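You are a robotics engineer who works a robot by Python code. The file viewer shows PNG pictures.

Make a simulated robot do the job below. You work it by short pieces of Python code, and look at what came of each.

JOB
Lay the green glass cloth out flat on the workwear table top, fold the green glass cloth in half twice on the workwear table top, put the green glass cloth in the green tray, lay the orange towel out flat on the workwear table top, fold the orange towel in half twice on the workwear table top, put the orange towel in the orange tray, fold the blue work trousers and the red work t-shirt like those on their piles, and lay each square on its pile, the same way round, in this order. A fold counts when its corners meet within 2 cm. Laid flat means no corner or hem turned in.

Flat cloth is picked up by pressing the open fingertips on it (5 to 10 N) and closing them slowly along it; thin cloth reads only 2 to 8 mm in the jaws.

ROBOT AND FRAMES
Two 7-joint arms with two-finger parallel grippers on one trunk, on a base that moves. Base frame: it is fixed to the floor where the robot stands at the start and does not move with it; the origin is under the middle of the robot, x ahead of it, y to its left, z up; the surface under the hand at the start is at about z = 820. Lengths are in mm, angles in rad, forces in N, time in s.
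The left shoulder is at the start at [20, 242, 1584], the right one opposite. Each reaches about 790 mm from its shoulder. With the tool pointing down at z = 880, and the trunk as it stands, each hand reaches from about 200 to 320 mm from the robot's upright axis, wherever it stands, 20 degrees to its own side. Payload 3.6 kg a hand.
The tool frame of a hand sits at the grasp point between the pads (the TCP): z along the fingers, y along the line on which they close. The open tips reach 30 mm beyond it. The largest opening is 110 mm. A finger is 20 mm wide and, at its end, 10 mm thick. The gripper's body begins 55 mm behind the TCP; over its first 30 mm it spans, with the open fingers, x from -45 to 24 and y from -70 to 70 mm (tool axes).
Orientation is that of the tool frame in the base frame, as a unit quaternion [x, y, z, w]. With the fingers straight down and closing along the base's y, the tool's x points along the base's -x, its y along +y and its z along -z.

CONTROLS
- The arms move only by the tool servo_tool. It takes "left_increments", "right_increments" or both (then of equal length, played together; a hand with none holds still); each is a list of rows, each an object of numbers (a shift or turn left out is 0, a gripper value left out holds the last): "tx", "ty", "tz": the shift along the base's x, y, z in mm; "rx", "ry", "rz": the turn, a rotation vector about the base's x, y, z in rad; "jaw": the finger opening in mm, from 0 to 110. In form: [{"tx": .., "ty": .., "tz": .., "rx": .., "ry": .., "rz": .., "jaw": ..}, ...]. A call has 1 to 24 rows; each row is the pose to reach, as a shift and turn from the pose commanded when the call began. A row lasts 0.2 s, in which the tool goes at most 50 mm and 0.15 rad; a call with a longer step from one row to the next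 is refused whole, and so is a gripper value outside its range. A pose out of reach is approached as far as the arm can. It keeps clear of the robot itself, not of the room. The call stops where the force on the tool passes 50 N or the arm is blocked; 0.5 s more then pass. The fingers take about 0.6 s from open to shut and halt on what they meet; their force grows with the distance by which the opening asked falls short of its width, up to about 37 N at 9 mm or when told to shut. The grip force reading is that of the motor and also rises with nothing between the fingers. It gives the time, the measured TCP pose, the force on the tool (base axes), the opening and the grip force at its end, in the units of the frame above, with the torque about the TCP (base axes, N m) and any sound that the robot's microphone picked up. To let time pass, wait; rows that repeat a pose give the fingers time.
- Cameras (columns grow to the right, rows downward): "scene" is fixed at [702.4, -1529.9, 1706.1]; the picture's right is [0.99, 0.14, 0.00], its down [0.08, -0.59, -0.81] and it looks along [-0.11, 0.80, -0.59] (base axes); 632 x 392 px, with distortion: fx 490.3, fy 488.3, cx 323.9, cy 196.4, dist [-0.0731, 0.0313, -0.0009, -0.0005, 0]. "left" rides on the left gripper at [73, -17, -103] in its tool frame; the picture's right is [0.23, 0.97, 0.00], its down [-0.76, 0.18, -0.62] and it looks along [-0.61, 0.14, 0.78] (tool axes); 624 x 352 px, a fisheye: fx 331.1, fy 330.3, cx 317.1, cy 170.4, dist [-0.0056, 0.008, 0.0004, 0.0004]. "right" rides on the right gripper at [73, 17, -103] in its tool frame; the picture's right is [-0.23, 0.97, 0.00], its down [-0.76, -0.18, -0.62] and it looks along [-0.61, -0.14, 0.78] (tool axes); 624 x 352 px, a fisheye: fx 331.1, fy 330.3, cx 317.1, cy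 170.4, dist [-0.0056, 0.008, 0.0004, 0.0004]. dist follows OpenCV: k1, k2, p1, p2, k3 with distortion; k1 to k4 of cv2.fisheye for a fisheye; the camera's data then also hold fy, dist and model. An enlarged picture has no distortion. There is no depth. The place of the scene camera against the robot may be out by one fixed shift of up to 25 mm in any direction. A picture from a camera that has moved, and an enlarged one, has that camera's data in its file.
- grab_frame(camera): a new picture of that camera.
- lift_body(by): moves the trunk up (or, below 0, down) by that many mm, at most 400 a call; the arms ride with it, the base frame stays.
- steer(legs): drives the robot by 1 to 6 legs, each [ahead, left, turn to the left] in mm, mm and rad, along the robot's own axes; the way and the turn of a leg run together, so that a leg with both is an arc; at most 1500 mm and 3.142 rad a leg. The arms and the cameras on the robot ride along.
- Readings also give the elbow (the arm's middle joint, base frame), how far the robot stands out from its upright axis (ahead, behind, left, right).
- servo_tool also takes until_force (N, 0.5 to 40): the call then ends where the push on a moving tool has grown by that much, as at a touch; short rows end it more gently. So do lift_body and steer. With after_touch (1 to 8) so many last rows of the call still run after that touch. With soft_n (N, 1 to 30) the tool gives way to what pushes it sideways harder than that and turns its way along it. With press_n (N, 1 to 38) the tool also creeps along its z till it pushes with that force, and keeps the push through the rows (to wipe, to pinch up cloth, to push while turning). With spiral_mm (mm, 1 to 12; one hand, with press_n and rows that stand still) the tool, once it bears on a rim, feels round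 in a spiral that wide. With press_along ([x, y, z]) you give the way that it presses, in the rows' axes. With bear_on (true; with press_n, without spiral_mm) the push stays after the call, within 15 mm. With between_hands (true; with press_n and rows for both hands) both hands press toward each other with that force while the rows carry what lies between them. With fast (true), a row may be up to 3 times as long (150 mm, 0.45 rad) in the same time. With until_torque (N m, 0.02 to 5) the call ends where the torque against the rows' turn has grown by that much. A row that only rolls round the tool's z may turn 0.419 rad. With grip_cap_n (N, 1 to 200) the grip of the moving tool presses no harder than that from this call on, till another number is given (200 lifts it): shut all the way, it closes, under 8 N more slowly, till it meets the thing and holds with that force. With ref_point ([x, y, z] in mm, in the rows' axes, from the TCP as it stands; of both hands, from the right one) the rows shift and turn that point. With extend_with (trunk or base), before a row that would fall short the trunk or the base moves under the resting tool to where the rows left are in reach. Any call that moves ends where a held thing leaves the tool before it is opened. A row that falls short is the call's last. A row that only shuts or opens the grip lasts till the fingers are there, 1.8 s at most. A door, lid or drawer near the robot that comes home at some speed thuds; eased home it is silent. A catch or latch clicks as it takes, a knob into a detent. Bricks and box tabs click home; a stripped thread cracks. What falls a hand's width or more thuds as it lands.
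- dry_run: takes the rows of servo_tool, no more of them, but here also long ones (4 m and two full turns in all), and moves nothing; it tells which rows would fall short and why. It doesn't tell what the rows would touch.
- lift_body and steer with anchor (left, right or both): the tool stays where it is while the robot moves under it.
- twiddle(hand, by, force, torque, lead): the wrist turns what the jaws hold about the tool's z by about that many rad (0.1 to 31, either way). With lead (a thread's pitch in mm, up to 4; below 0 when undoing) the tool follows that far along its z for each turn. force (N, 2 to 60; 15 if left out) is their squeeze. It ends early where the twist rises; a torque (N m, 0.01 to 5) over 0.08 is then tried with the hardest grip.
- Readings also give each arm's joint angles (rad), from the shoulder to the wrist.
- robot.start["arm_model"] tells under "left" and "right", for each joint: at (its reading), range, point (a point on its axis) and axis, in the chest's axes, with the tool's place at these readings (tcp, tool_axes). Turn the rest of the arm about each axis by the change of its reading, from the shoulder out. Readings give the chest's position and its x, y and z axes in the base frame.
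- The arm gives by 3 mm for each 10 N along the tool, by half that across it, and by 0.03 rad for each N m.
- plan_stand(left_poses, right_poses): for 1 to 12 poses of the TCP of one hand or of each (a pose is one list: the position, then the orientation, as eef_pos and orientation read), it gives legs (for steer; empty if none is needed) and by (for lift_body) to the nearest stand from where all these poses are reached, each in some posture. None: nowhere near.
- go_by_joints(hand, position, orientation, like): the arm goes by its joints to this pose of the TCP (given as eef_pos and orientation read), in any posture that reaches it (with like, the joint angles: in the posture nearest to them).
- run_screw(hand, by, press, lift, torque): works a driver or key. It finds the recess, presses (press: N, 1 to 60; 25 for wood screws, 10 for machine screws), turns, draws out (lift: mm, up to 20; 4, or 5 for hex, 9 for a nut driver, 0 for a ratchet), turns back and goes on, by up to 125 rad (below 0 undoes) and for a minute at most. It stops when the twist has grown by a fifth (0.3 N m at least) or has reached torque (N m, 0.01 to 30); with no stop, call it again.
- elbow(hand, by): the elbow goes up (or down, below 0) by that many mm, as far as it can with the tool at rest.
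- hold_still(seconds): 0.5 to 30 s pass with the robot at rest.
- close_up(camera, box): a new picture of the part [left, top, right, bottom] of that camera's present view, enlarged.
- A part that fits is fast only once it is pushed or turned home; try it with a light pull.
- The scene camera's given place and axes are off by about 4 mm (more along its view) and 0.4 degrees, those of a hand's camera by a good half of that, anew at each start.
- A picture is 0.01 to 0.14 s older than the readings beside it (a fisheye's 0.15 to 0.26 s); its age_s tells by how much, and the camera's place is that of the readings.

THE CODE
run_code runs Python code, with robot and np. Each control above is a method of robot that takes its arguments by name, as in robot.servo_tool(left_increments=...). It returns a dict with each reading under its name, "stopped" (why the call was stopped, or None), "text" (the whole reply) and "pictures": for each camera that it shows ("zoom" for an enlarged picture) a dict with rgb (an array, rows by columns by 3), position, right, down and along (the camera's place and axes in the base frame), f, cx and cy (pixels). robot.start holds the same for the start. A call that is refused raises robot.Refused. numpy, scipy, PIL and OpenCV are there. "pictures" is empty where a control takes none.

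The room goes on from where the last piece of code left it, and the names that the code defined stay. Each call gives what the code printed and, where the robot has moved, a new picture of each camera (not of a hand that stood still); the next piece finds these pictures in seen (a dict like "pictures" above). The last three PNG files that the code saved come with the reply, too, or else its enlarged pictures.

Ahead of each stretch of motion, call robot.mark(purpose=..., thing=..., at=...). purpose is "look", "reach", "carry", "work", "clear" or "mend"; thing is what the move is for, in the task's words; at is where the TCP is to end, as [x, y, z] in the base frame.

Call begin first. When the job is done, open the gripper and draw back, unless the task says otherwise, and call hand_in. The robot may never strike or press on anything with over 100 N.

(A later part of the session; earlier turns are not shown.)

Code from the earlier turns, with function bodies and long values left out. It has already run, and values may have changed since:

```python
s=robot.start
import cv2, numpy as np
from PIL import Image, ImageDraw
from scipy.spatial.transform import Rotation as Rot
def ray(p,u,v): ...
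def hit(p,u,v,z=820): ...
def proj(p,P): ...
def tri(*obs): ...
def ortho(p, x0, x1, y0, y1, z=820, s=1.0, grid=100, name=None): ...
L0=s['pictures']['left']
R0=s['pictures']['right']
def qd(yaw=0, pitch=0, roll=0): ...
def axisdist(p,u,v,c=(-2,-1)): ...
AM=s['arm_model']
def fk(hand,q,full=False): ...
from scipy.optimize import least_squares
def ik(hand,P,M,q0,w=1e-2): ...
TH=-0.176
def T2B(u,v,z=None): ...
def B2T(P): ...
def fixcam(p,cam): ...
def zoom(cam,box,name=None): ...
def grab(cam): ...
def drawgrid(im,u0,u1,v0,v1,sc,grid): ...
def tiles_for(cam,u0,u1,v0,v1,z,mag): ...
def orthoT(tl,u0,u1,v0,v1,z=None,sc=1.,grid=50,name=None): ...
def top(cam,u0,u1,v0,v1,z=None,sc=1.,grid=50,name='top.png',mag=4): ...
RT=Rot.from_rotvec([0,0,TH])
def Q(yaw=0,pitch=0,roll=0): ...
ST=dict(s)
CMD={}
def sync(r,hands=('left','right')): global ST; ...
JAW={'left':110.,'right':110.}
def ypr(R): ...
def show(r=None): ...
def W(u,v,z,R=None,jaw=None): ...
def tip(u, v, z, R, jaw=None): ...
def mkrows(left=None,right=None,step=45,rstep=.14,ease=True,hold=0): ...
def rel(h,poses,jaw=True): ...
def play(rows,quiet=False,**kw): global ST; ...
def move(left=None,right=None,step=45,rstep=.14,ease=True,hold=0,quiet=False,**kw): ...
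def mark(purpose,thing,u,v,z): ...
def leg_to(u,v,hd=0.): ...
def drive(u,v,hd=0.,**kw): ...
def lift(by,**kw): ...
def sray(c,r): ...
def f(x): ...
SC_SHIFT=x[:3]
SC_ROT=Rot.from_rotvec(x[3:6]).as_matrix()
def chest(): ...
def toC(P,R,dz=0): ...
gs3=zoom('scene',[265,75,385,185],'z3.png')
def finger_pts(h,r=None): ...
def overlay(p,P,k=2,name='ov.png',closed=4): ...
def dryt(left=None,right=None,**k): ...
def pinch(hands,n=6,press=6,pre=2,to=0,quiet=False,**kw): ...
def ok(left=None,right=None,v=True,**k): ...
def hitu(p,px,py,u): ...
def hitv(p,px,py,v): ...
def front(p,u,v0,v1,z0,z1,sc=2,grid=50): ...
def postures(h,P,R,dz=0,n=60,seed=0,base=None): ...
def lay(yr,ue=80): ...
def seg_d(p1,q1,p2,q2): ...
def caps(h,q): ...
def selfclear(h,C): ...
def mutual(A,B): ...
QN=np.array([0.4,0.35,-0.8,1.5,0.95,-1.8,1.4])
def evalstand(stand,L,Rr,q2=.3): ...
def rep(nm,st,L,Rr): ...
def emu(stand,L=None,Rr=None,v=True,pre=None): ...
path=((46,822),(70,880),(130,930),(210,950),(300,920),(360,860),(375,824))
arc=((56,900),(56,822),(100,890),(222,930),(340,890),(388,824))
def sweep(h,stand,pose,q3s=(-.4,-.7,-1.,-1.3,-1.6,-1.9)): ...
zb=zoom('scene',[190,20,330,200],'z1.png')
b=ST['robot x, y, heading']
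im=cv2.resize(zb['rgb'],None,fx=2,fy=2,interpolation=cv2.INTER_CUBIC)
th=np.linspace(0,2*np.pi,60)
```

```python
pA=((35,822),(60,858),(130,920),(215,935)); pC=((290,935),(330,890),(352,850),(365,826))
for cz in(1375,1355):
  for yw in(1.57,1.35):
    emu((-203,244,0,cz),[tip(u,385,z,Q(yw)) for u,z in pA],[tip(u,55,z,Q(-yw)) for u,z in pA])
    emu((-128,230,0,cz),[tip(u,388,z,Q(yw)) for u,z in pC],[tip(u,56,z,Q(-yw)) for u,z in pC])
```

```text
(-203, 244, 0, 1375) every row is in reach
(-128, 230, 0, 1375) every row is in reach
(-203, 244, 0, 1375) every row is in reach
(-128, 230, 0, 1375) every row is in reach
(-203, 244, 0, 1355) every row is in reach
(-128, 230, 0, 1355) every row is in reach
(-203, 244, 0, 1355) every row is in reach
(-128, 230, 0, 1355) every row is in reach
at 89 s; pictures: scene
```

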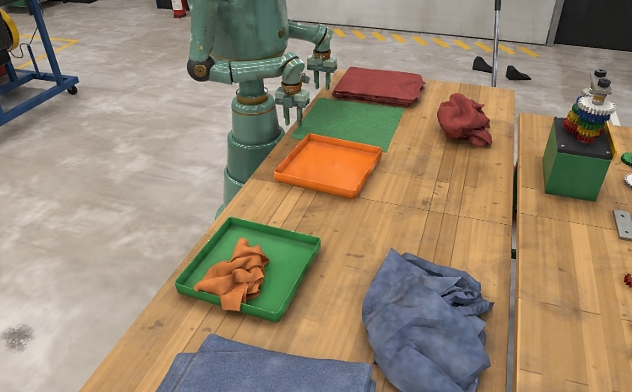

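```python
r=robot.hold_still(seconds=0.8); sync(r)
mark('reach','green glass cloth',35,385,851)
r=robot.lift_body(by=-32.); sync(r)
RL=Q(1.57);RR=Q(-1.57)
r=move([tip(35,384,826,RL,28)],[tip(37,55,826,RR,28)],step=15,quiet=True)
def press(hands,n=3,f=5,quiet=True):
    return play({h:[(CMD[h][0],CMD[h][1],JAW[h])]*n for h in hands},quiet,press_n=f)
r=press(['left','right'],4,5,False)
a=zoom('left',[240,30,400,170]);b=zoom('right',[230,30,390,170]); i1=np.hstack([a['rgb'],b['rgb']])
r=pinch(['left','right'],n=1,pre=1,press=6)
a=zoom('left',[240,30,400,170]);b=zoom('right',[230,30,390,170])
Image.fromarray(np.vstack([i1[100:500],np.hstack([a['rgb'],b['rgb']])[100:500]])).save('z1.png')
```

```text
L T [ 34.4 384.2 851.6] ypr [ 1.58 -0.   -0.01] F [0.  0.5 5.6] w 28.1 gf 0.4 elb [-224.  511. 1064.]
R T [ 37.1  55.  850.6] ypr [-1.57  0.    0.  ] F [-2.8 -0.4  6.8] w 27.8 gf 0.0 elb [-221.  -70. 1072.]
base [-203.2  244. ] 0.006 chest z 1373.7 t 92.5 stopped None
  > left joints allow a turn about the tool's z of: [6.283, -0.524] | right joints allow a turn about the tool's z of: [0.698, -6.283]
L T [ 35.6 383.3 851.4] ypr [ 1.58 -0.   -0.  ] F [0.1 0.4 2.9] w 1.8 gf 37.0 elb [-224.  512. 1065.]
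R T [ 36.3  55.4 851.5] ypr [-1.57 -0.    0.01] F [1.7 0.3 7.1] w 1.8 gf 36.7 elb [-221.  -73. 1072.]
base [-203.1  244. ] 0.006 chest z 1372.6 t 93.6 stopped None
  > left joints allow a turn about the tool's z of: [6.283, -0.524] | right joints allow a turn about the tool's z of: [0.698, -6.283]
at 94 s; pictures: scene, right, left, z1.png
```

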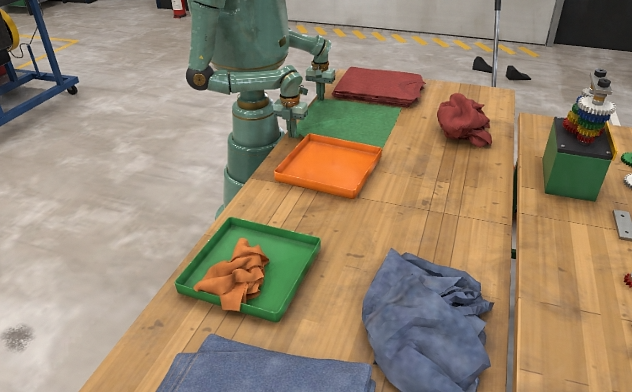

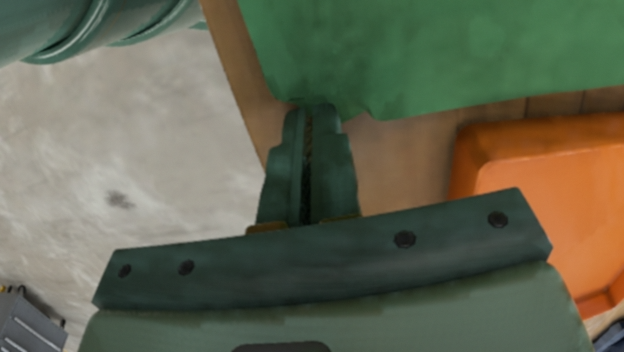

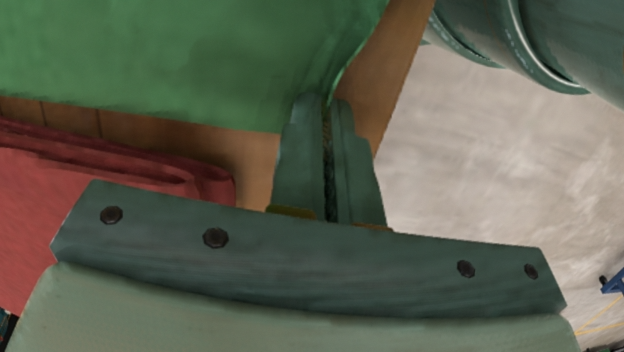

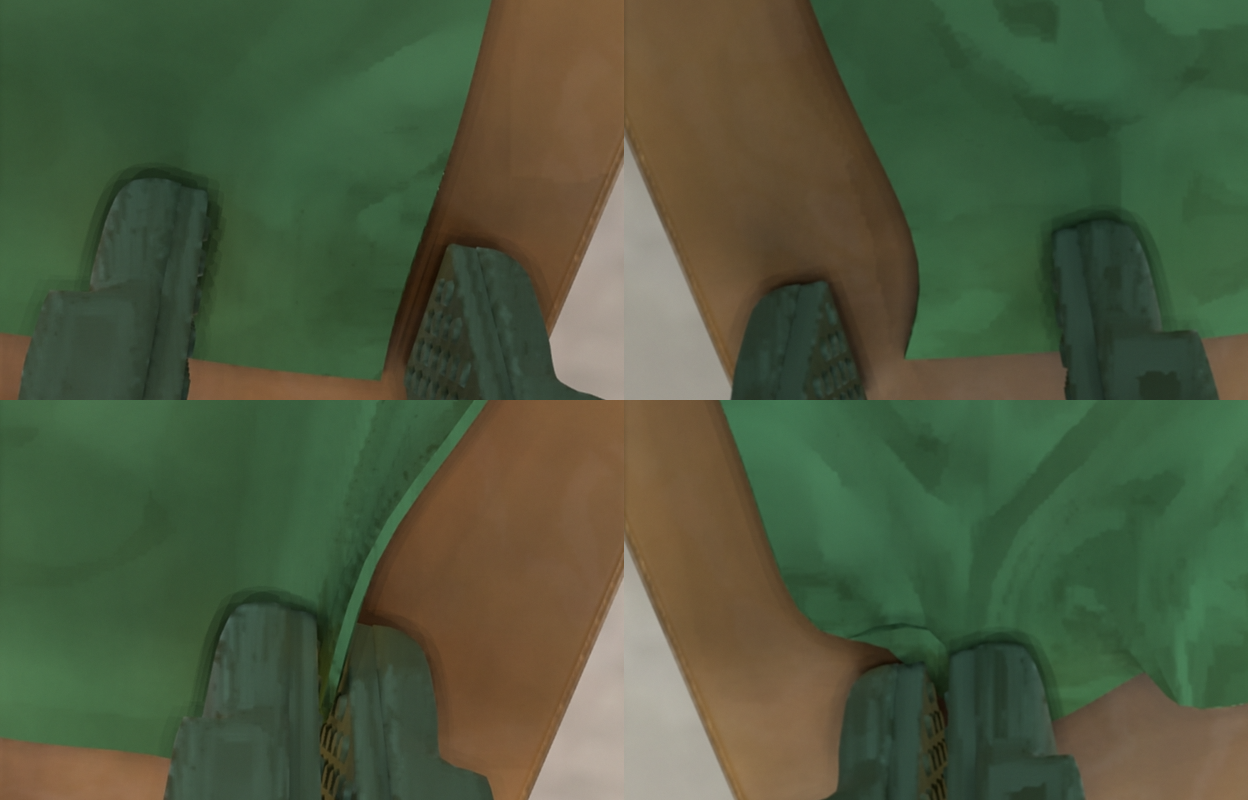

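```python
mark('work','green glass cloth',360,386,856)
pA=((60,858),(130,922),(213,938))
r=move([tip(u,385,z,RL) for u,z in pA],[tip(u,55,z,RR) for u,z in pA],step=32,quiet=True)
r=drive(-130,244)
tl=top('scene',130,450,0,480,z=822,sc=2,name='z1.png',mag=5); c=zoom('scene',[320,60,430,155],'z3.png')
```

```text
L T [287.5 382.  966.9] ypr [1.56 0.   0.01] F [-0.8  0.1 -0.2] w 1.8 gf 37.1 elb [  16.  456. 1086.]
R T [285.1  53.  964.8] ypr [-1.57  0.   -0.01] F [ 0.7 -0.1  0.2] w 1.5 gf 37.2 elb [   4.   30. 1079.]
base [-131.1  242. ] -0.006 chest z 1372.4 t 98.2 stopped None
at 99 s; pictures: scene, right, left, z1.png, z3.png
```

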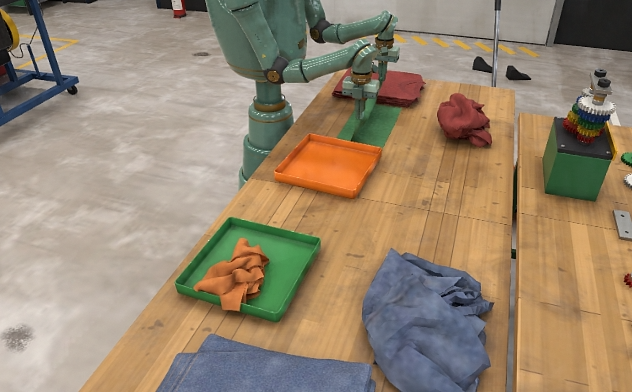

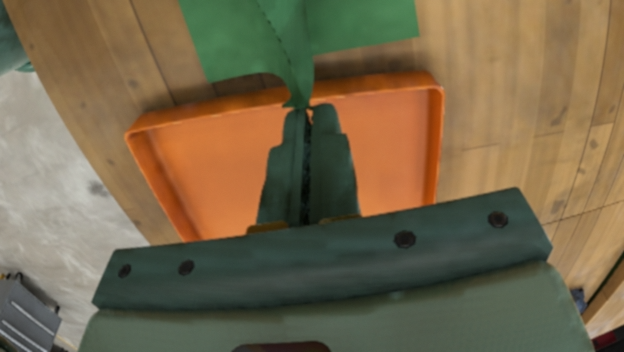

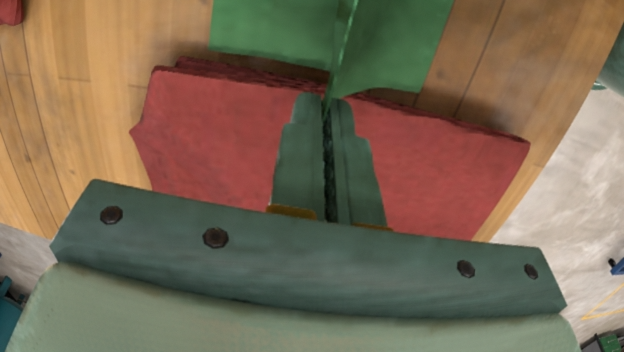

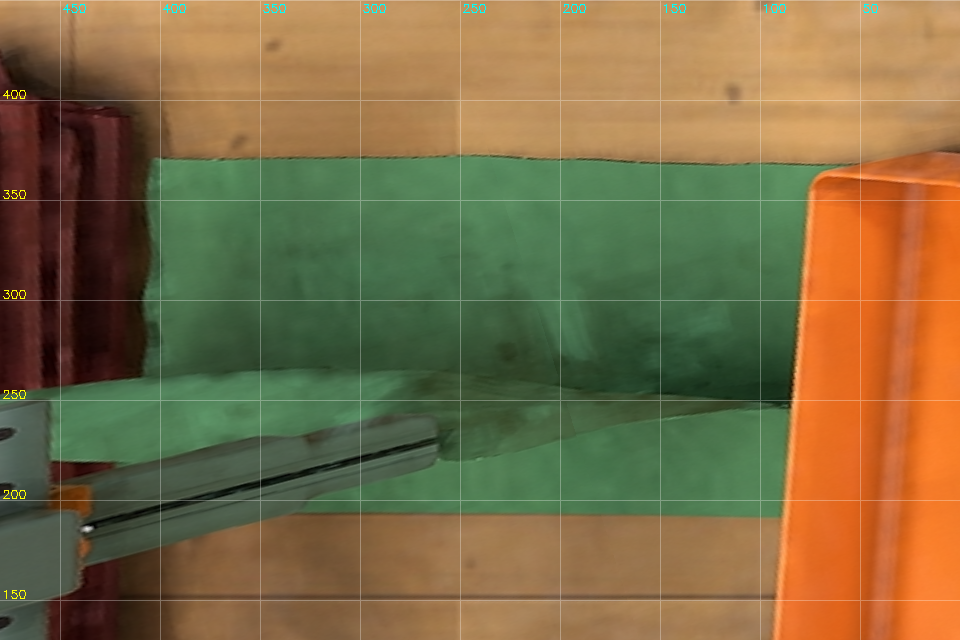

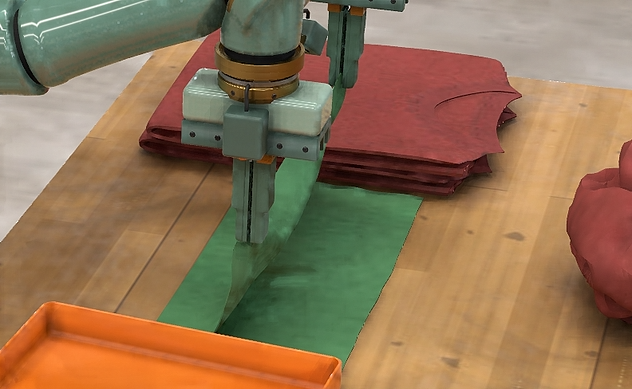

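```python
pr=seen['right'];pl=seen['left']
print(B2T(hit(pr,420,37,822)),B2T(hit(pl,209,50,822)))
pC=((325,895),(348,855),(358,828))
wl=[tip(u,387,z,RL) for u,z in pC];wr=[tip(u+2,56,z,RR) for u,z in pC]
if ok(wl,wr):
    r=move(wl,wr,step=25)
    a=zoom('left',[220,0,420,170]);b=zoom('right',[210,0,410,170]); Image.fromarray(np.hstack([a['rgb'],b['rgb']])).save('z1.png')
```

```text
[362.98  43.03 822.  ] [369.53 402.35 822.  ]
L T [356.9 387.4 857.2] ypr [ 1.57 -0.    0.  ] F [-0.3 -0.5  0.1] w 1.8 gf 37.4 elb [  89.  475. 1120.]
R T [359.5  55.5 858.6] ypr [-1.57  0.   -0.  ] F [-0.3 -0.2  1.2] w 1.5 gf 37.1 elb [  86.   -4. 1118.]
base [-131.4  242. ] -0.006 chest z 1372.7 t 101.0 stopped None
  > left joints allow a turn about the tool's z of: [5.585, -0.873] | right joints allow a turn about the tool's z of: [0.873, -5.585]
at 101 s; pictures: scene, right, left, z1.png
```

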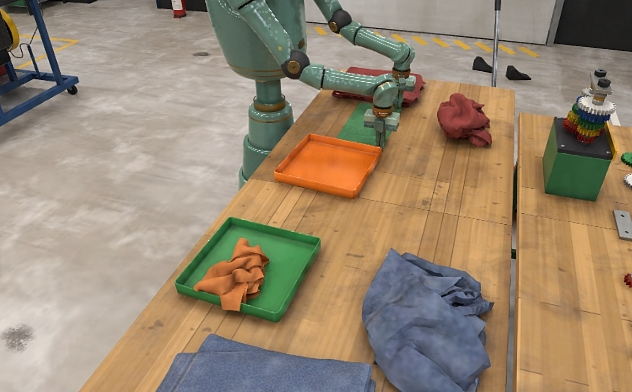

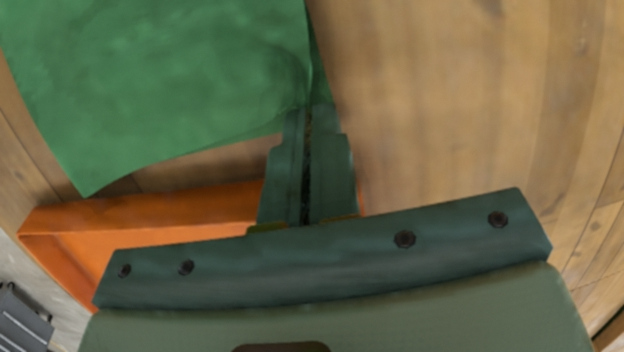

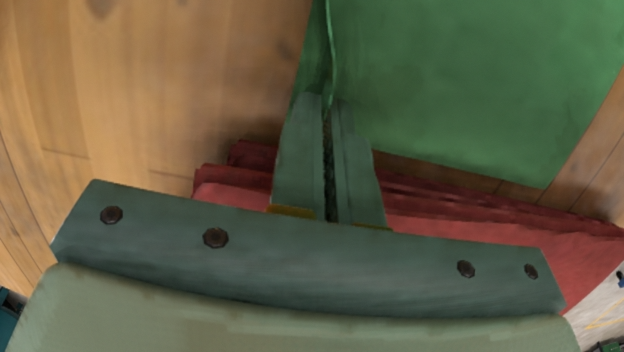

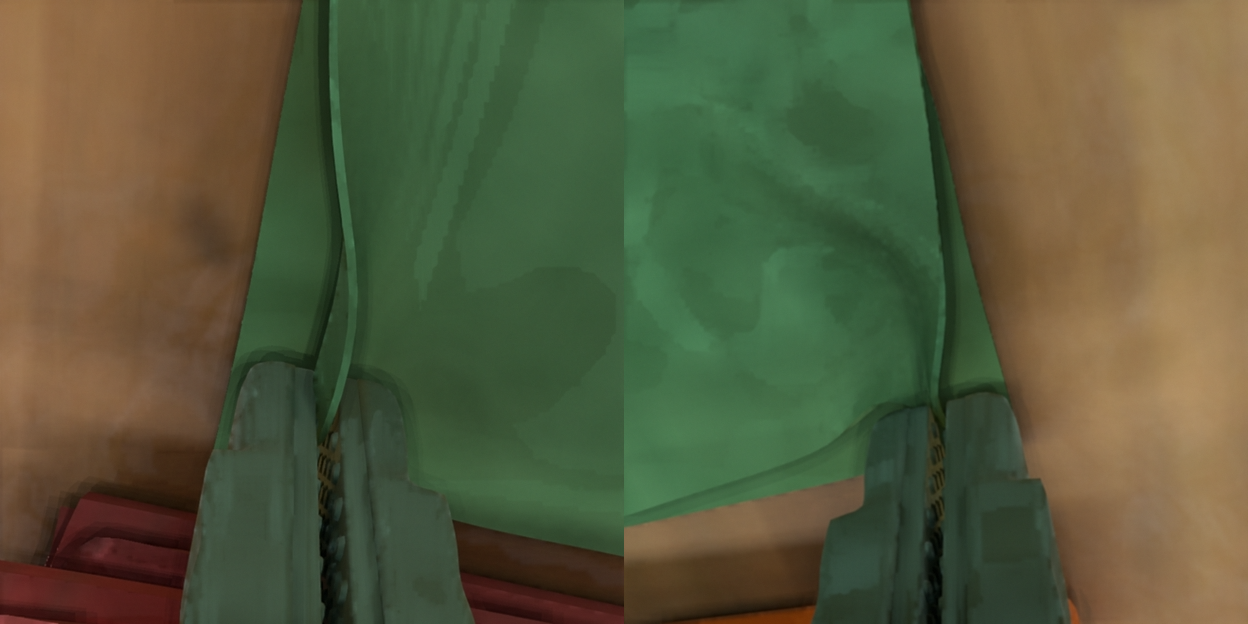

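```python
mark('clear','green glass cloth',372,386,920)
r=move([tip(367,387,828,RL,24)],[tip(369,56,828,RR,24)],quiet=True)
wl=[tip(378,387,836,RL,26),tip(376,384,860,RL,28),tip(345,375,905,Q(1.3),30)];wr=[tip(378,56,836,RR,26),tip(376,60,860,RR,28),tip(340,85,905,Q(-1.3),30)]
if ok(wl,wr): r=move(wl,wr,step=25)
a=orthoT(tiles_for('left',170,400,290,450,824,3),170,400,290,450,824,3,20);b=orthoT(tiles_for('right',170,400,0,160,824,3),170,400,0,160,824,3,20)
Image.fromarray(np.hstack([a,b])).save('z1.png')
tl=top('scene',130,450,0,480,z=823,sc=2,name='z2.png',mag=5)
```

```text
L T [343.5 374.6 935.9] ypr [ 1.3 -0.  -0. ] F [ 0.   0.4 -0.1] w 29.8 gf 0.0 elb [  71.  474. 1109.]
R T [337.7  84.1 935.1] ypr [-1.3  0.   0. ] F [ 0.5  0.5 -0.3] w 29.6 gf 0.1 elb [  58.    4. 1104.]
base [-131.4  242. ] -0.006 chest z 1373.1 t 103.6 stopped None
  > left joints allow a turn about the tool's z of: [5.585, -0.698] | right joints allow a turn about the tool's z of: [0.873, -5.585]
at 104 s; pictures: scene, right, left, z1.png, z2.png
```

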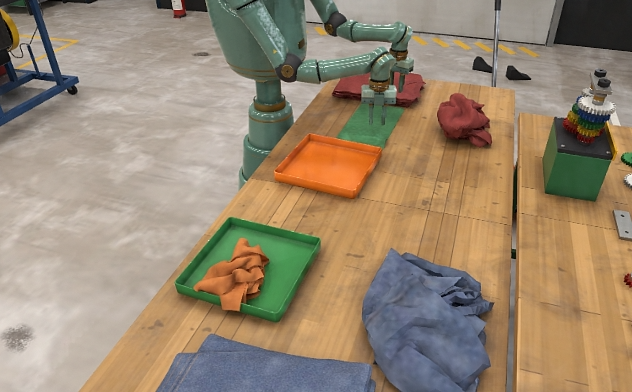

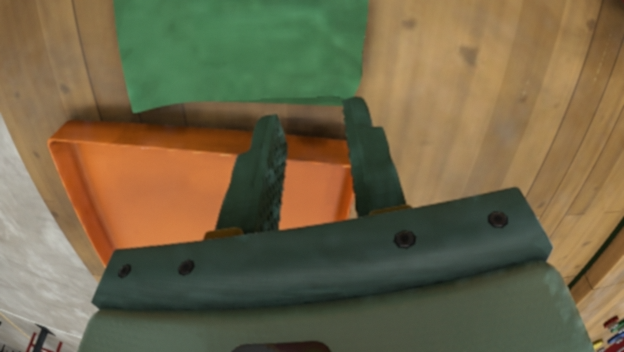

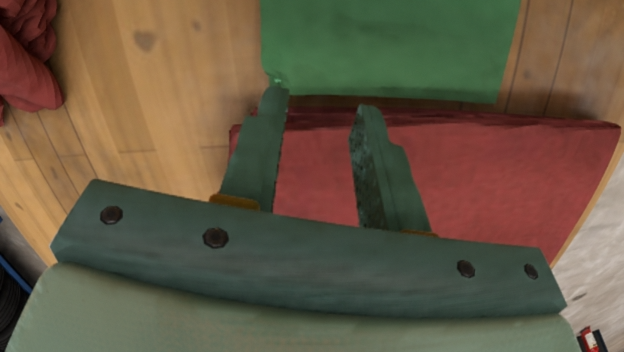

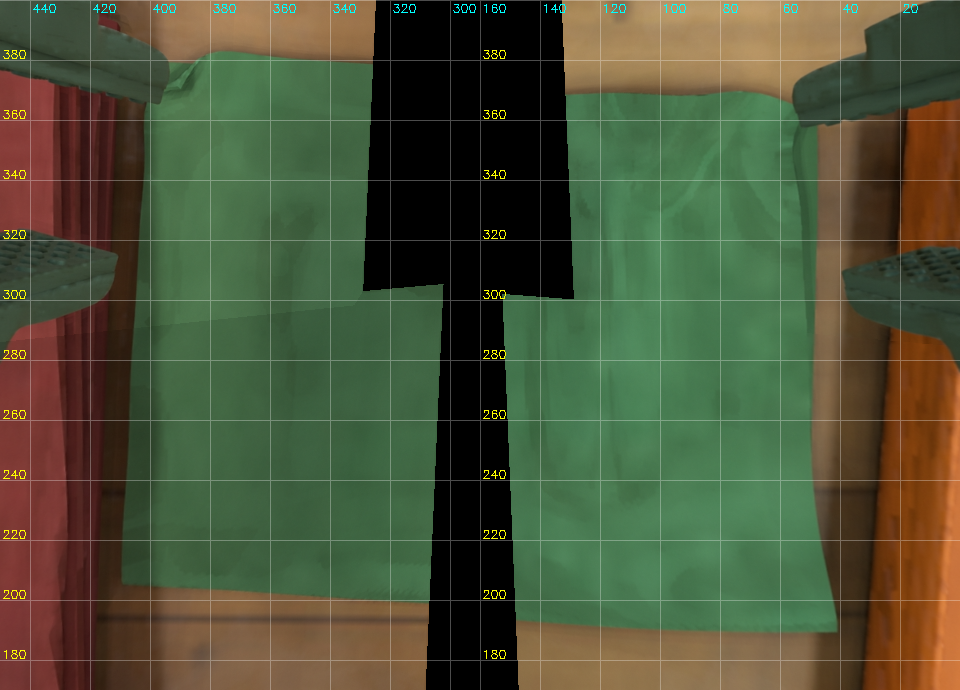

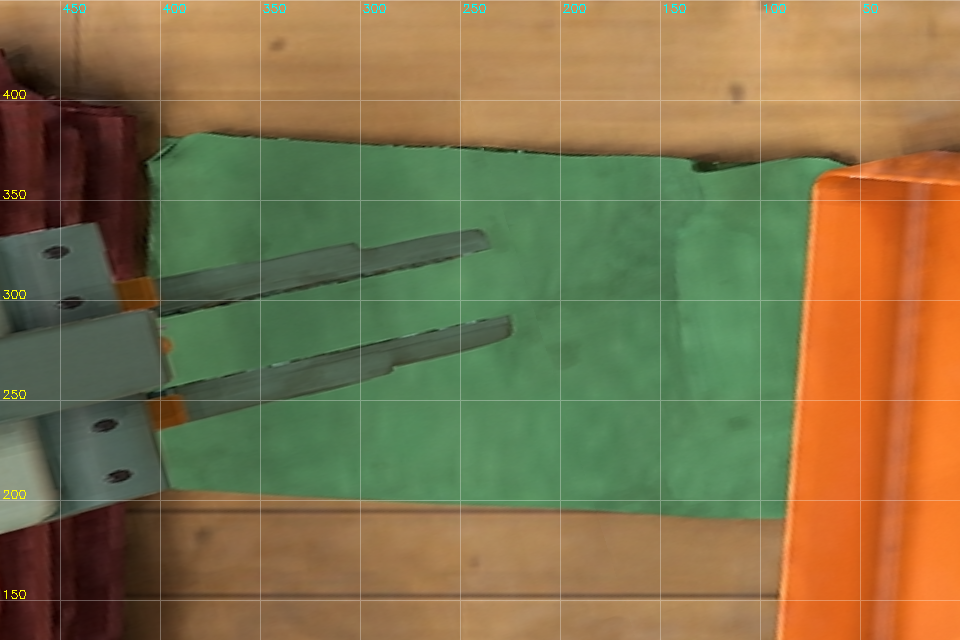

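```python
zf=zoom('scene',[355,95,400,130]); 
P=np.array(ST['right_eef_pos']);R=Rot.from_quat(ST['right_orientation']);w=ST['right_grip_width']/2
pts=np.array([P+R.apply([-10,sg*y,z]) for sg in(-1,1) for y,z in((w,30),(w+10,30),(w+10,-30),(w,-30))]+[P+R.apply([-10,sg*y,z]) for sg in(-1,1) for y,z in((w+15,5),(w+20,5),(w+20,-10),(w+15,-10))])
overlay(zf,pts,2,'z1.png')
tl=tiles_for('right',150,400,-30,110,840,3)
Image.fromarray(np.hstack([orthoT(tl,150,400,-30,110,824,3,20),orthoT(tl,150,400,-30,110,858,3,20)])).save('z2.png')
# tray rim height from two cameras
print(B2T(hit(gs3,511,257,858)),B2T(hit(gs3,139,341,858)))
print([ (B2T(X).round(1),np.round(e,1)) for X,e in [tri((fixcam(seen['scene'],'scene'),274.5,172),(R0,321,207))]])
```

```text
[370.91  11.93 858.  ] [  90.12 -228.73  858.  ]
[(array([ 174.2, -287.2,  962.7]), array([66.1, 66.1]))]
at 104 s; pictures: z1.png, z2.png
```

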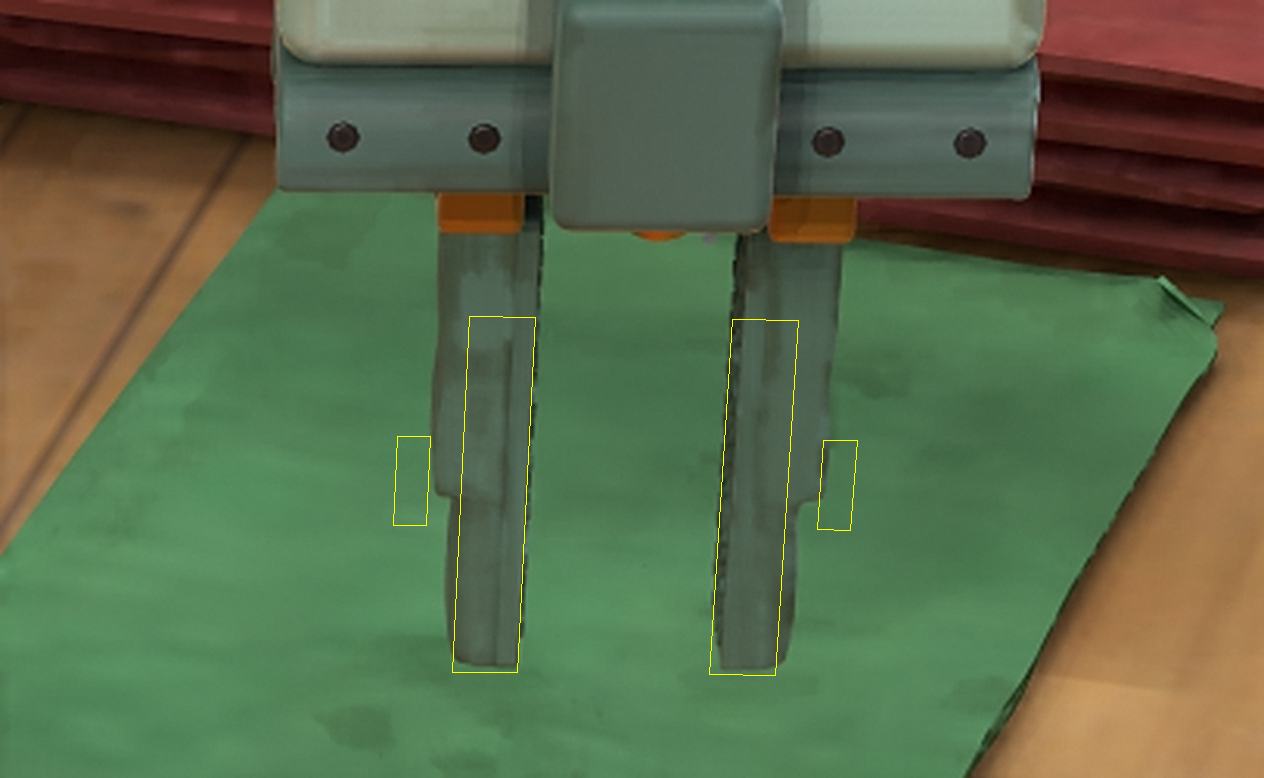

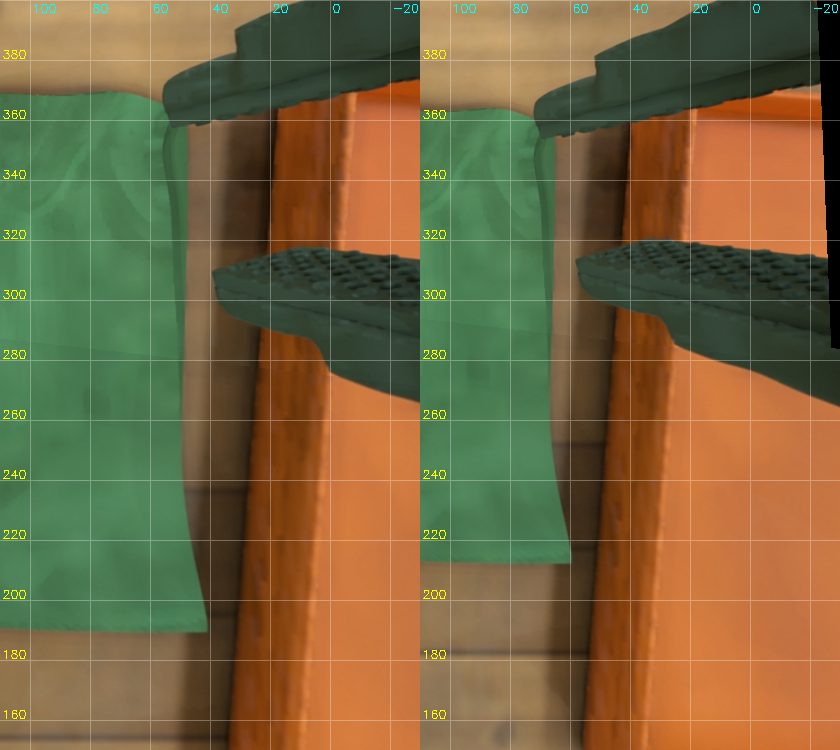

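```python
def QQ(yaw,pitch=0,lean=0):
    # yaw about the vertical, then tips pitched away (+u) and leaned toward +v, in table axes
    return RT*Rot.from_rotvec([lean,0,0])*Rot.from_rotvec([0,-pitch,0])*qd(yaw)
def emu2(stand,L,Rr):
    bu,bv,hd,cz=stand; A=Rot.from_rotvec([0,0,TH+hd]); c0=T2B(bu,bv,cz)
    b=ST['robot x, y, heading']; A1=Rot.from_rotvec([0,0,b[2]]); c1=np.array([b[0],b[1],ST['chest position'][2]])
    D=A1*A.inv(); args={}
    for h,w in(('left',L),('right',Rr)):
        if w: args[h+'_increments']=rel(h,[(D.apply(p-c0)+c1,D*R,0) for p,R,_ in w],False)
    t=robot.dry_run(**args)['text']; print(stand,' || '.join(l.split(';')[0]+';'+(l.split(';')[1] if ';' in l else '') for l in t.split('\n'))); return 'every row' in t
for st in((-131,110,0,1373),(-131,90,-.2,1373),(-131,110,-.3,1373),(-131,60,0,1373)):
    dv=st[1]
    vs=[(dv-50,900),(dv-50,822),(dv-20,880),(dv+10,930),(dv+30,880),(dv+50,824)]
    L=[tip(350,dv+130,930,Q(0)),tip(350,dv+130,930,Q(-1.5)),tip(350,dv+60,930,Q(-2.8))]+[tip(358,v,z,Q(-3.14)) for v,z in vs]
    Rr=[tip(230,dv-150,930,Q(-.5)),tip(205,dv-120,930,Q(0)),tip(205,dv-100,930,Q(0))]+[tip(205,v,z,Q(0)) for v,z in vs]
    emu2(st,L,Rr)
    L=[tip(350,dv+130,930,Q(0)),tip(350,dv+130,930,Q(0)),tip(350,dv+60,930,Q(0))]+[tip(358,v,z,Q(0)) for v,z in vs]
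    Rr=[tip(230,dv-150,930,Q(-.5)),tip(205,dv-120,930,Q(0,.4)),tip(205,dv-100,930,Q(0,.4))]+[tip(205,v,z,Q(0,.4)) for v,z in vs]
    emu2(st,L,Rr)
```

```text
(-131, 110, 0, 1373) left hand would fall short: row 3, 4, 5, 6, 7, 8, 9 (row 3: the arm would meet the robot's body; short by 22.0 mm and 1.553 rad
(-131, 110, 0, 1373) left hand would fall short: row 5, 6 (row 5: joint 2 at its end (1 is at the shoulder); short by 60.0 mm and 0.0 rad
(-131, 90, -0.2, 1373) left hand would fall short: row 3, 4, 5, 6, 7, 8, 9 (row 3: the arm would meet the robot's body; short by 22.0 mm and 1.588 rad || right hand would fall short: row 9 (row 9: the arm would meet the robot's body; short by 21.0 mm and 0.0 rad
(-131, 90, -0.2, 1373) every row is in reach;
(-131, 110, -0.3, 1373) left hand would fall short: row 3, 4, 5, 6, 7, 8, 9 (row 3: the arm would meet the robot's body; short by 22.0 mm and 1.588 rad || right hand would fall short: row 9 (row 9: the arm would meet the robot's body; short by 56.0 mm and 0.0 rad
(-131, 110, -0.3, 1373) every row is in reach;
(-131, 60, 0, 1373) left hand would fall short: row 3, 4, 5, 6, 7, 8, 9 (row 3: the arm would meet the robot's body; short by 22.0 mm and 1.553 rad
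(-131, 60, 0, 1373) left hand would fall short: row 5, 6 (row 5: joint 2 at its end (1 is at the shoulder); short by 60.0 mm and 0.0 rad
at 104 s; pictures: scene
```

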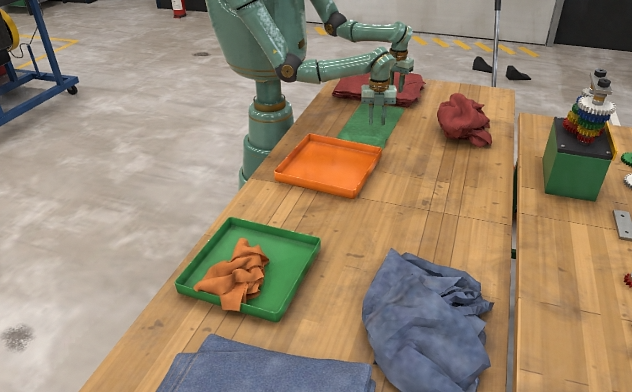

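```python
for hd in(-.25,):
  for pn,pf in((0,0),(.1,0),(.2,0),(.1,-.1)):
    st=(-131,100,hd,1373); dv=100
    vs=[(60,900),(60,822),(85,870),(130,920),(150,925)]
    L=[tip(350,dv+130,930,Q(0)),tip(356,dv+60,930,Q(0,pf))]+[tip(356,v,z,QQ(0,pf,.06)) for v,z in vs]
    Rr=[tip(230,dv-150,930,Q(-.5)),tip(202,dv-100,930,Q(0,pn))]+[tip(202,v,z,QQ(0,pn,.06)) for v,z in vs]
    print(pn,pf,end=' '); emu2(st,L,Rr)
```

```text
0 0 (-131, 100, -0.25, 1373) every row is in reach;
0.1 0 (-131, 100, -0.25, 1373) every row is in reach;
0.2 0 (-131, 100, -0.25, 1373) every row is in reach;
0.1 -0.1 (-131, 100, -0.25, 1373) every row is in reach;
at 104 s; pictures: scene
```

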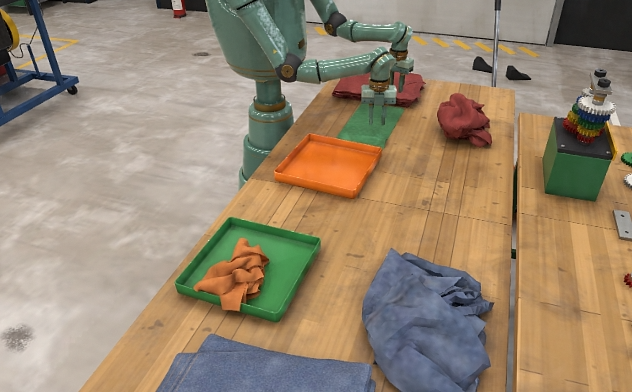

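```python
mark('reach','green glass cloth',356,60,890)
r=drive(-131,100,-.25)
RF=QQ(0,-.02,.06);RN=QQ(0,.1,.06)
wl=[tip(355,110,905,Q(.4),28),tip(355,64,868,RF,28)]
wr=[tip(205,-30,905,Q(-.5,.1),28),tip(202,63,868,RN,28)]
if ok(wl,wr):
    r=move(wl,wr)
    a=orthoT(tiles_for('left',300,400,0,120,824,3),300,400,0,120,824,5,20);b=orthoT(tiles_for('right',160,260,0,120,824,3),160,260,0,120,824,5,20)
    Image.fromarray(np.hstack([a,b])).save('z1.png'); c=zoom('scene',[300,60,430,160],'z3.png')
```

```text
L T [362.1 112.7 936.3] ypr [ 1.05 -0.   -0.  ] F [ 0.2  0.  -0.1] w 29.8 gf 0.0 elb [ 121.  275. 1109.]
R T [ 287.5 -168.1  935.2] ypr [-1.55 -0.   -0.  ] F [0.1 0.  0.1] w 29.6 gf 0.1 elb [  -2. -176. 1106.]
base [-130.7  100.7] -0.255 chest z 1373.2 t 105.6 stopped None
L T [356.7  62.1 898.4] ypr [-0.   -0.02  0.06] F [-0.1  0.3 -0.1] w 29.2 gf 0.1 elb [ 153.  251. 1141.]
R T [198.1  62.6 899.2] ypr [-0.01  0.1   0.06] F [-1.3  0.1 -0.2] w 27.5 gf 0.1 elb [ -38. -145. 1085.]
base [-130.6  100.7] -0.255 chest z 1372.2 t 108.6 stopped None
  > left joints allow a turn about the tool's z of: [4.538, -1.745] | right joints allow a turn about the tool's z of: [0.524, -4.712]
at 109 s; pictures: scene, right, left, z1.png, z3.png
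```

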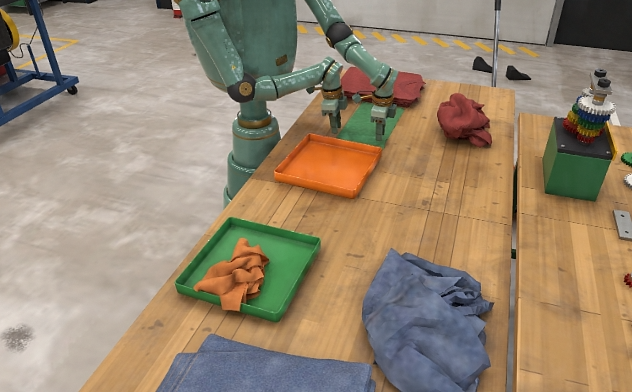

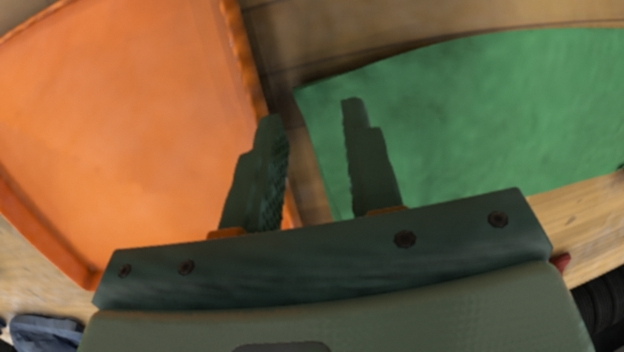

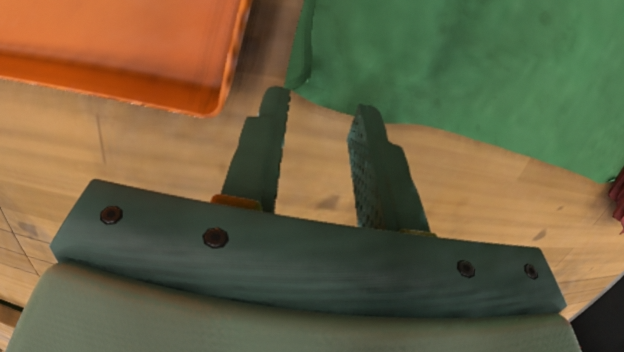

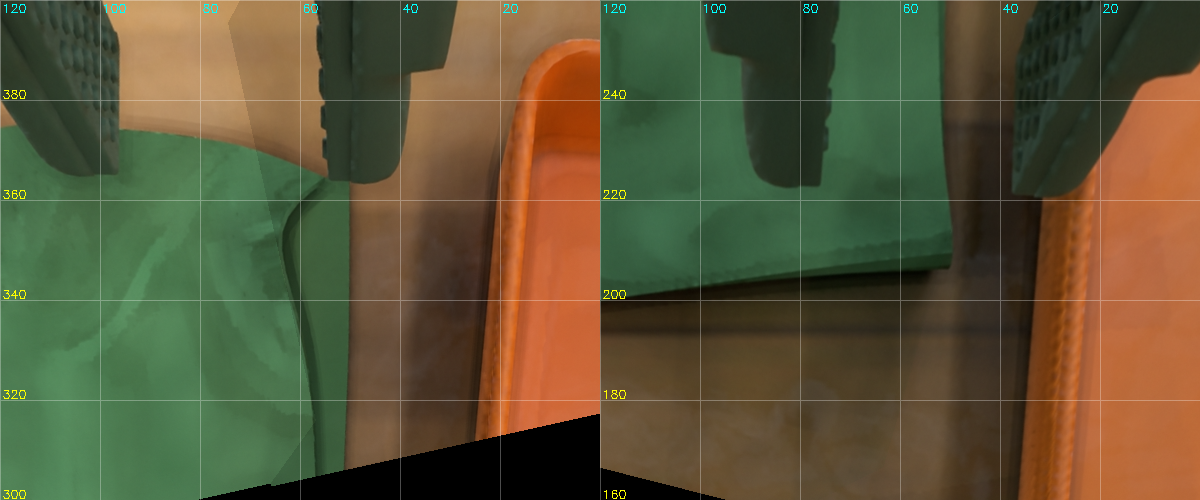

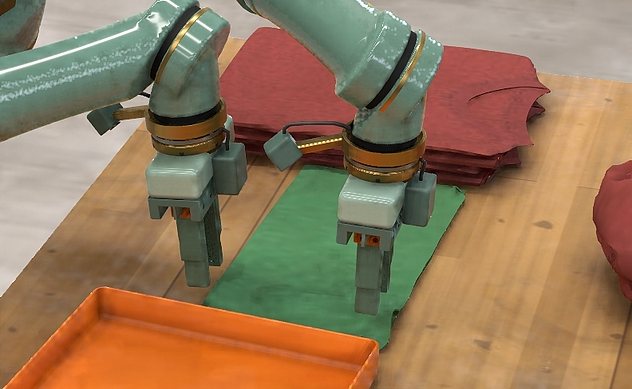

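```python
HC={}
for h,p0,ob in(('left',L0,[(397,147),(393,224),(877,250),(849,311)]),('right',R0,[(403,265),(431,325),(857,170),(861,238)])):
    P=np.array(s[h+'_eef_pos']);R=Rot.from_quat(s[h+'_orientation'])
    pts=np.array([P+R.apply([x,sg*55.3,29.5]) for sg in(-1,1) for x in(9.5,-9.5)]); ob=(np.array(ob)+.5)/2-.5
    def f(x):
        p=dict(p0);p['position']=p0['position']+R.apply(x); return np.r_[(proj(p,pts)-ob).ravel(),x/6]
    x=least_squares(f,np.zeros(3)).x; HC[h]=x; print(h,x,f(x))
def fixcam(p,cam):
    p=dict(p)
    if cam=='scene':
        p['position']=np.array(p['position'])+SC_SHIFT
        for k in('right','down','along'): p[k]=SC_ROT@np.array(p[k])
    else: p['position']=np.array(p['position'])+Rot.from_quat(ST[cam+'_orientation']).apply(HC[cam])
    return p
a=orthoT(tiles_for('left',300,400,0,120,824,3),300,400,0,120,824,5,20);b=orthoT(tiles_for('right',140,240,0,120,824,3),140,240,0,120,824,5,20)
Image.fromarray(np.hstack([a,b])).save('z1.png')
print(B2T(hit(c,203,303,826)),B2T(hit(c,390,345,823)))
```

```text
left [-3.64 -0.62  4.28] [-0.03  0.54  0.14 -0.14  0.71 -0.83 -0.81  0.42 -0.61 -0.1   0.71]
right [ 2.99  2.67 -0.63] [-0.39 -0.33  0.27 -0.64  0.05 -0.19  0.07  1.07  0.5   0.44 -0.1 ]
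[192.62  86.42 826.  ] [374.5   67.98 823.  ]
at 109 s; pictures: z1.png
```

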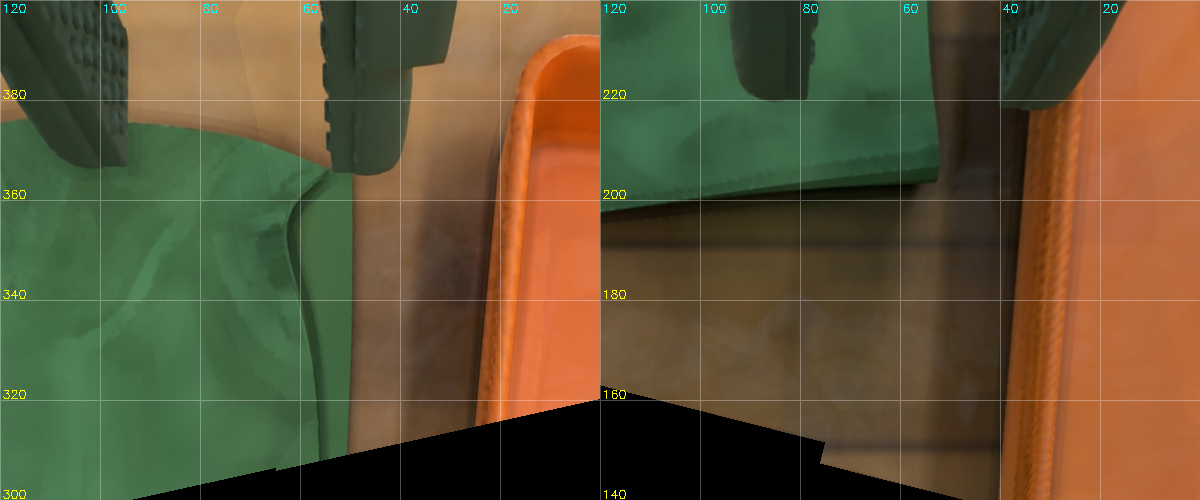

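```python
RF=QQ(0,-.02,.06);RN=QQ(0,.07,.04)
r=move([tip(356,64,860,RF,32)],[tip(207,66.8,860,RN,30)],quiet=True)
r=move([tip(356,64,826,RF,32)],[tip(207,66.8,826,RN,30)],step=9,ease=False,until_force=4)
if not r['stopped'] or r['right_eef_pos'][2]<858:
    r=press(['left','right'],3,5,False)
    a=zoom('left',[240,30,400,170]);b=zoom('right',[230,30,390,170]); i1=np.hstack([a['rgb'],b['rgb']])
    r=pinch(['left','right'],n=1,pre=1,press=6)
    a=zoom('left',[240,30,400,170]);b=zoom('right',[230,30,390,170])
    Image.fromarray(np.vstack([i1[100:500],np.hstack([a['rgb'],b['rgb']])[100:500]])).save('z1.png')
```

```text
L T [356.2  62.2 855.8] ypr [-0.   -0.02  0.06] F [-0.9  0.3  0.2] w 31.8 gf 0.0 elb [ 158.  231. 1147.]
R T [203.1  65.8 857.4] ypr [0.   0.07 0.04] F [ 0.3  0.2 -0.6] w 29.6 gf 0.0 elb [ -27. -137. 1091.]
base [-130.6  100.7] -0.255 chest z 1372.2 t 111.3 stopped None
  > left joints allow a turn about the tool's z of: [4.363, -1.92] | right joints allow a turn about the tool's z of: [0.524, -4.712]
L T [357.2  62.3 852.6] ypr [-0.   -0.02  0.06] F [0.7 0.4 2.3] w 31.8 gf 0.5 elb [ 161.  229. 1151.]
R T [202.7  65.4 853.2] ypr [0.   0.07 0.04] F [-0.1 -0.5  1.6] w 29.6 gf 0.0 elb [ -24. -135. 1092.]
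base [-130.6  100.7] -0.255 chest z 1372.2 t 112.3 stopped None
  > left joints allow a turn about the tool's z of: [4.363, -1.92] | right joints allow a turn about the tool's z of: [0.524, -4.538]
L T [357.1  61.2 851.7] ypr [-0.   -0.02  0.06] F [-0.5 -0.9  5.9] w 1.8 gf 36.9 elb [ 159.  226. 1151.]
R T [202.8  65.4 851.9] ypr [0.   0.07 0.04] F [-1.4 -2.   6.3] w 0.1 gf 1.4 elb [ -23. -130. 1094.]
base [-130.6  100.7] -0.255 chest z 1373.3 t 117.8 stopped None
  > left joints allow a turn about the tool's z of: [4.189, -1.92] | right joints allow a turn about the tool's z of: [0.524, -4.538]
at 118 s; pictures: scene, right, left, z1.png
```

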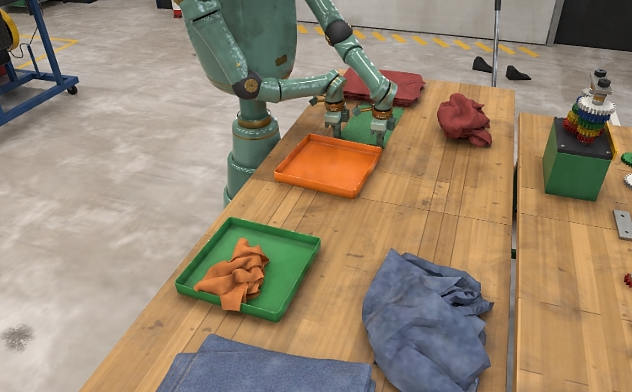

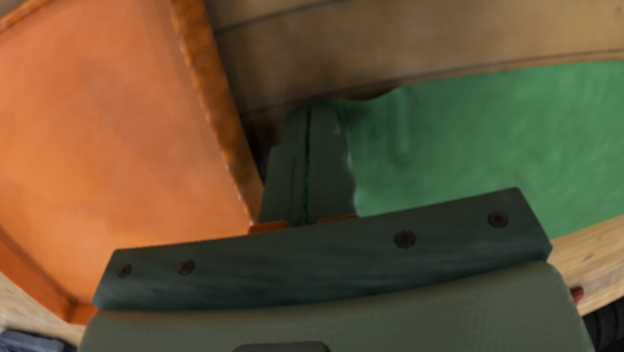

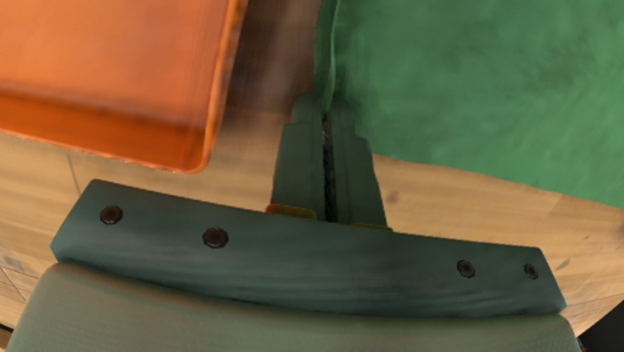

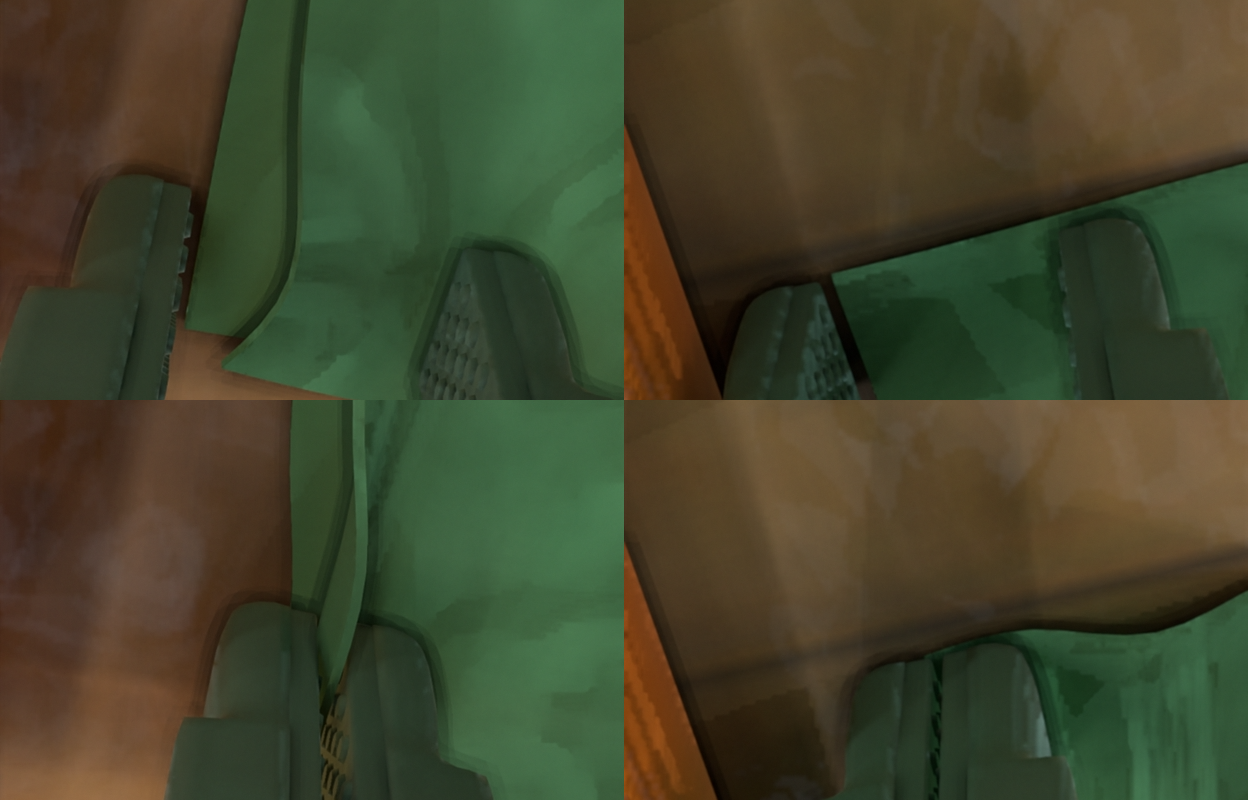

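```python
mark('mend','green glass cloth',360,225,880)
r=move([tip(357,57,826,RF,14)],[tip(207,66,832,RN,4)],quiet=True)
RF=QQ(0,-.02,0);RN=QQ(0,.05,0)
wl=[tip(357,47,833,RF,14),tip(357,52,862,RF,24),tip(360,95,880,RF,46)];wr=[tip(207,66,845,RN,6),tip(207,72,866,RN,24),tip(208,95,880,RN,46)]
r=move(wl,wr,step=30,quiet=True)
r=drive(-131,235,-.25)
a=orthoT(tiles_for('left',280,420,0,450,824,2),280,420,0,450,824,2.6,20);b=orthoT(tiles_for('right',140,300,0,450,824,2),140,300,0,450,824,2.6,20)
Image.fromarray(np.vstack([a,b])).save('z1.png'); tl=top('scene',130,450,0,480,z=823,sc=2,name='z2.png',mag=5)
```

```text
L T [360.4 234.6 908.3] ypr [ 0.01 -0.03 -0.  ] F [-0.3  0.   0.1] w 45.9 gf 0.1 elb [ 144.  422. 1123.]
R T [206.7 231.2 907.6] ypr [0.   0.05 0.  ] F [-0.3 -0.4 -0.3] w 45.9 gf 0.0 elb [   4.   19. 1105.]
base [-132.4  235.6] -0.245 chest z 1371.8 t 122.2 stopped None
at 122 s; pictures: scene, right, left, z1.png, z2.png
```

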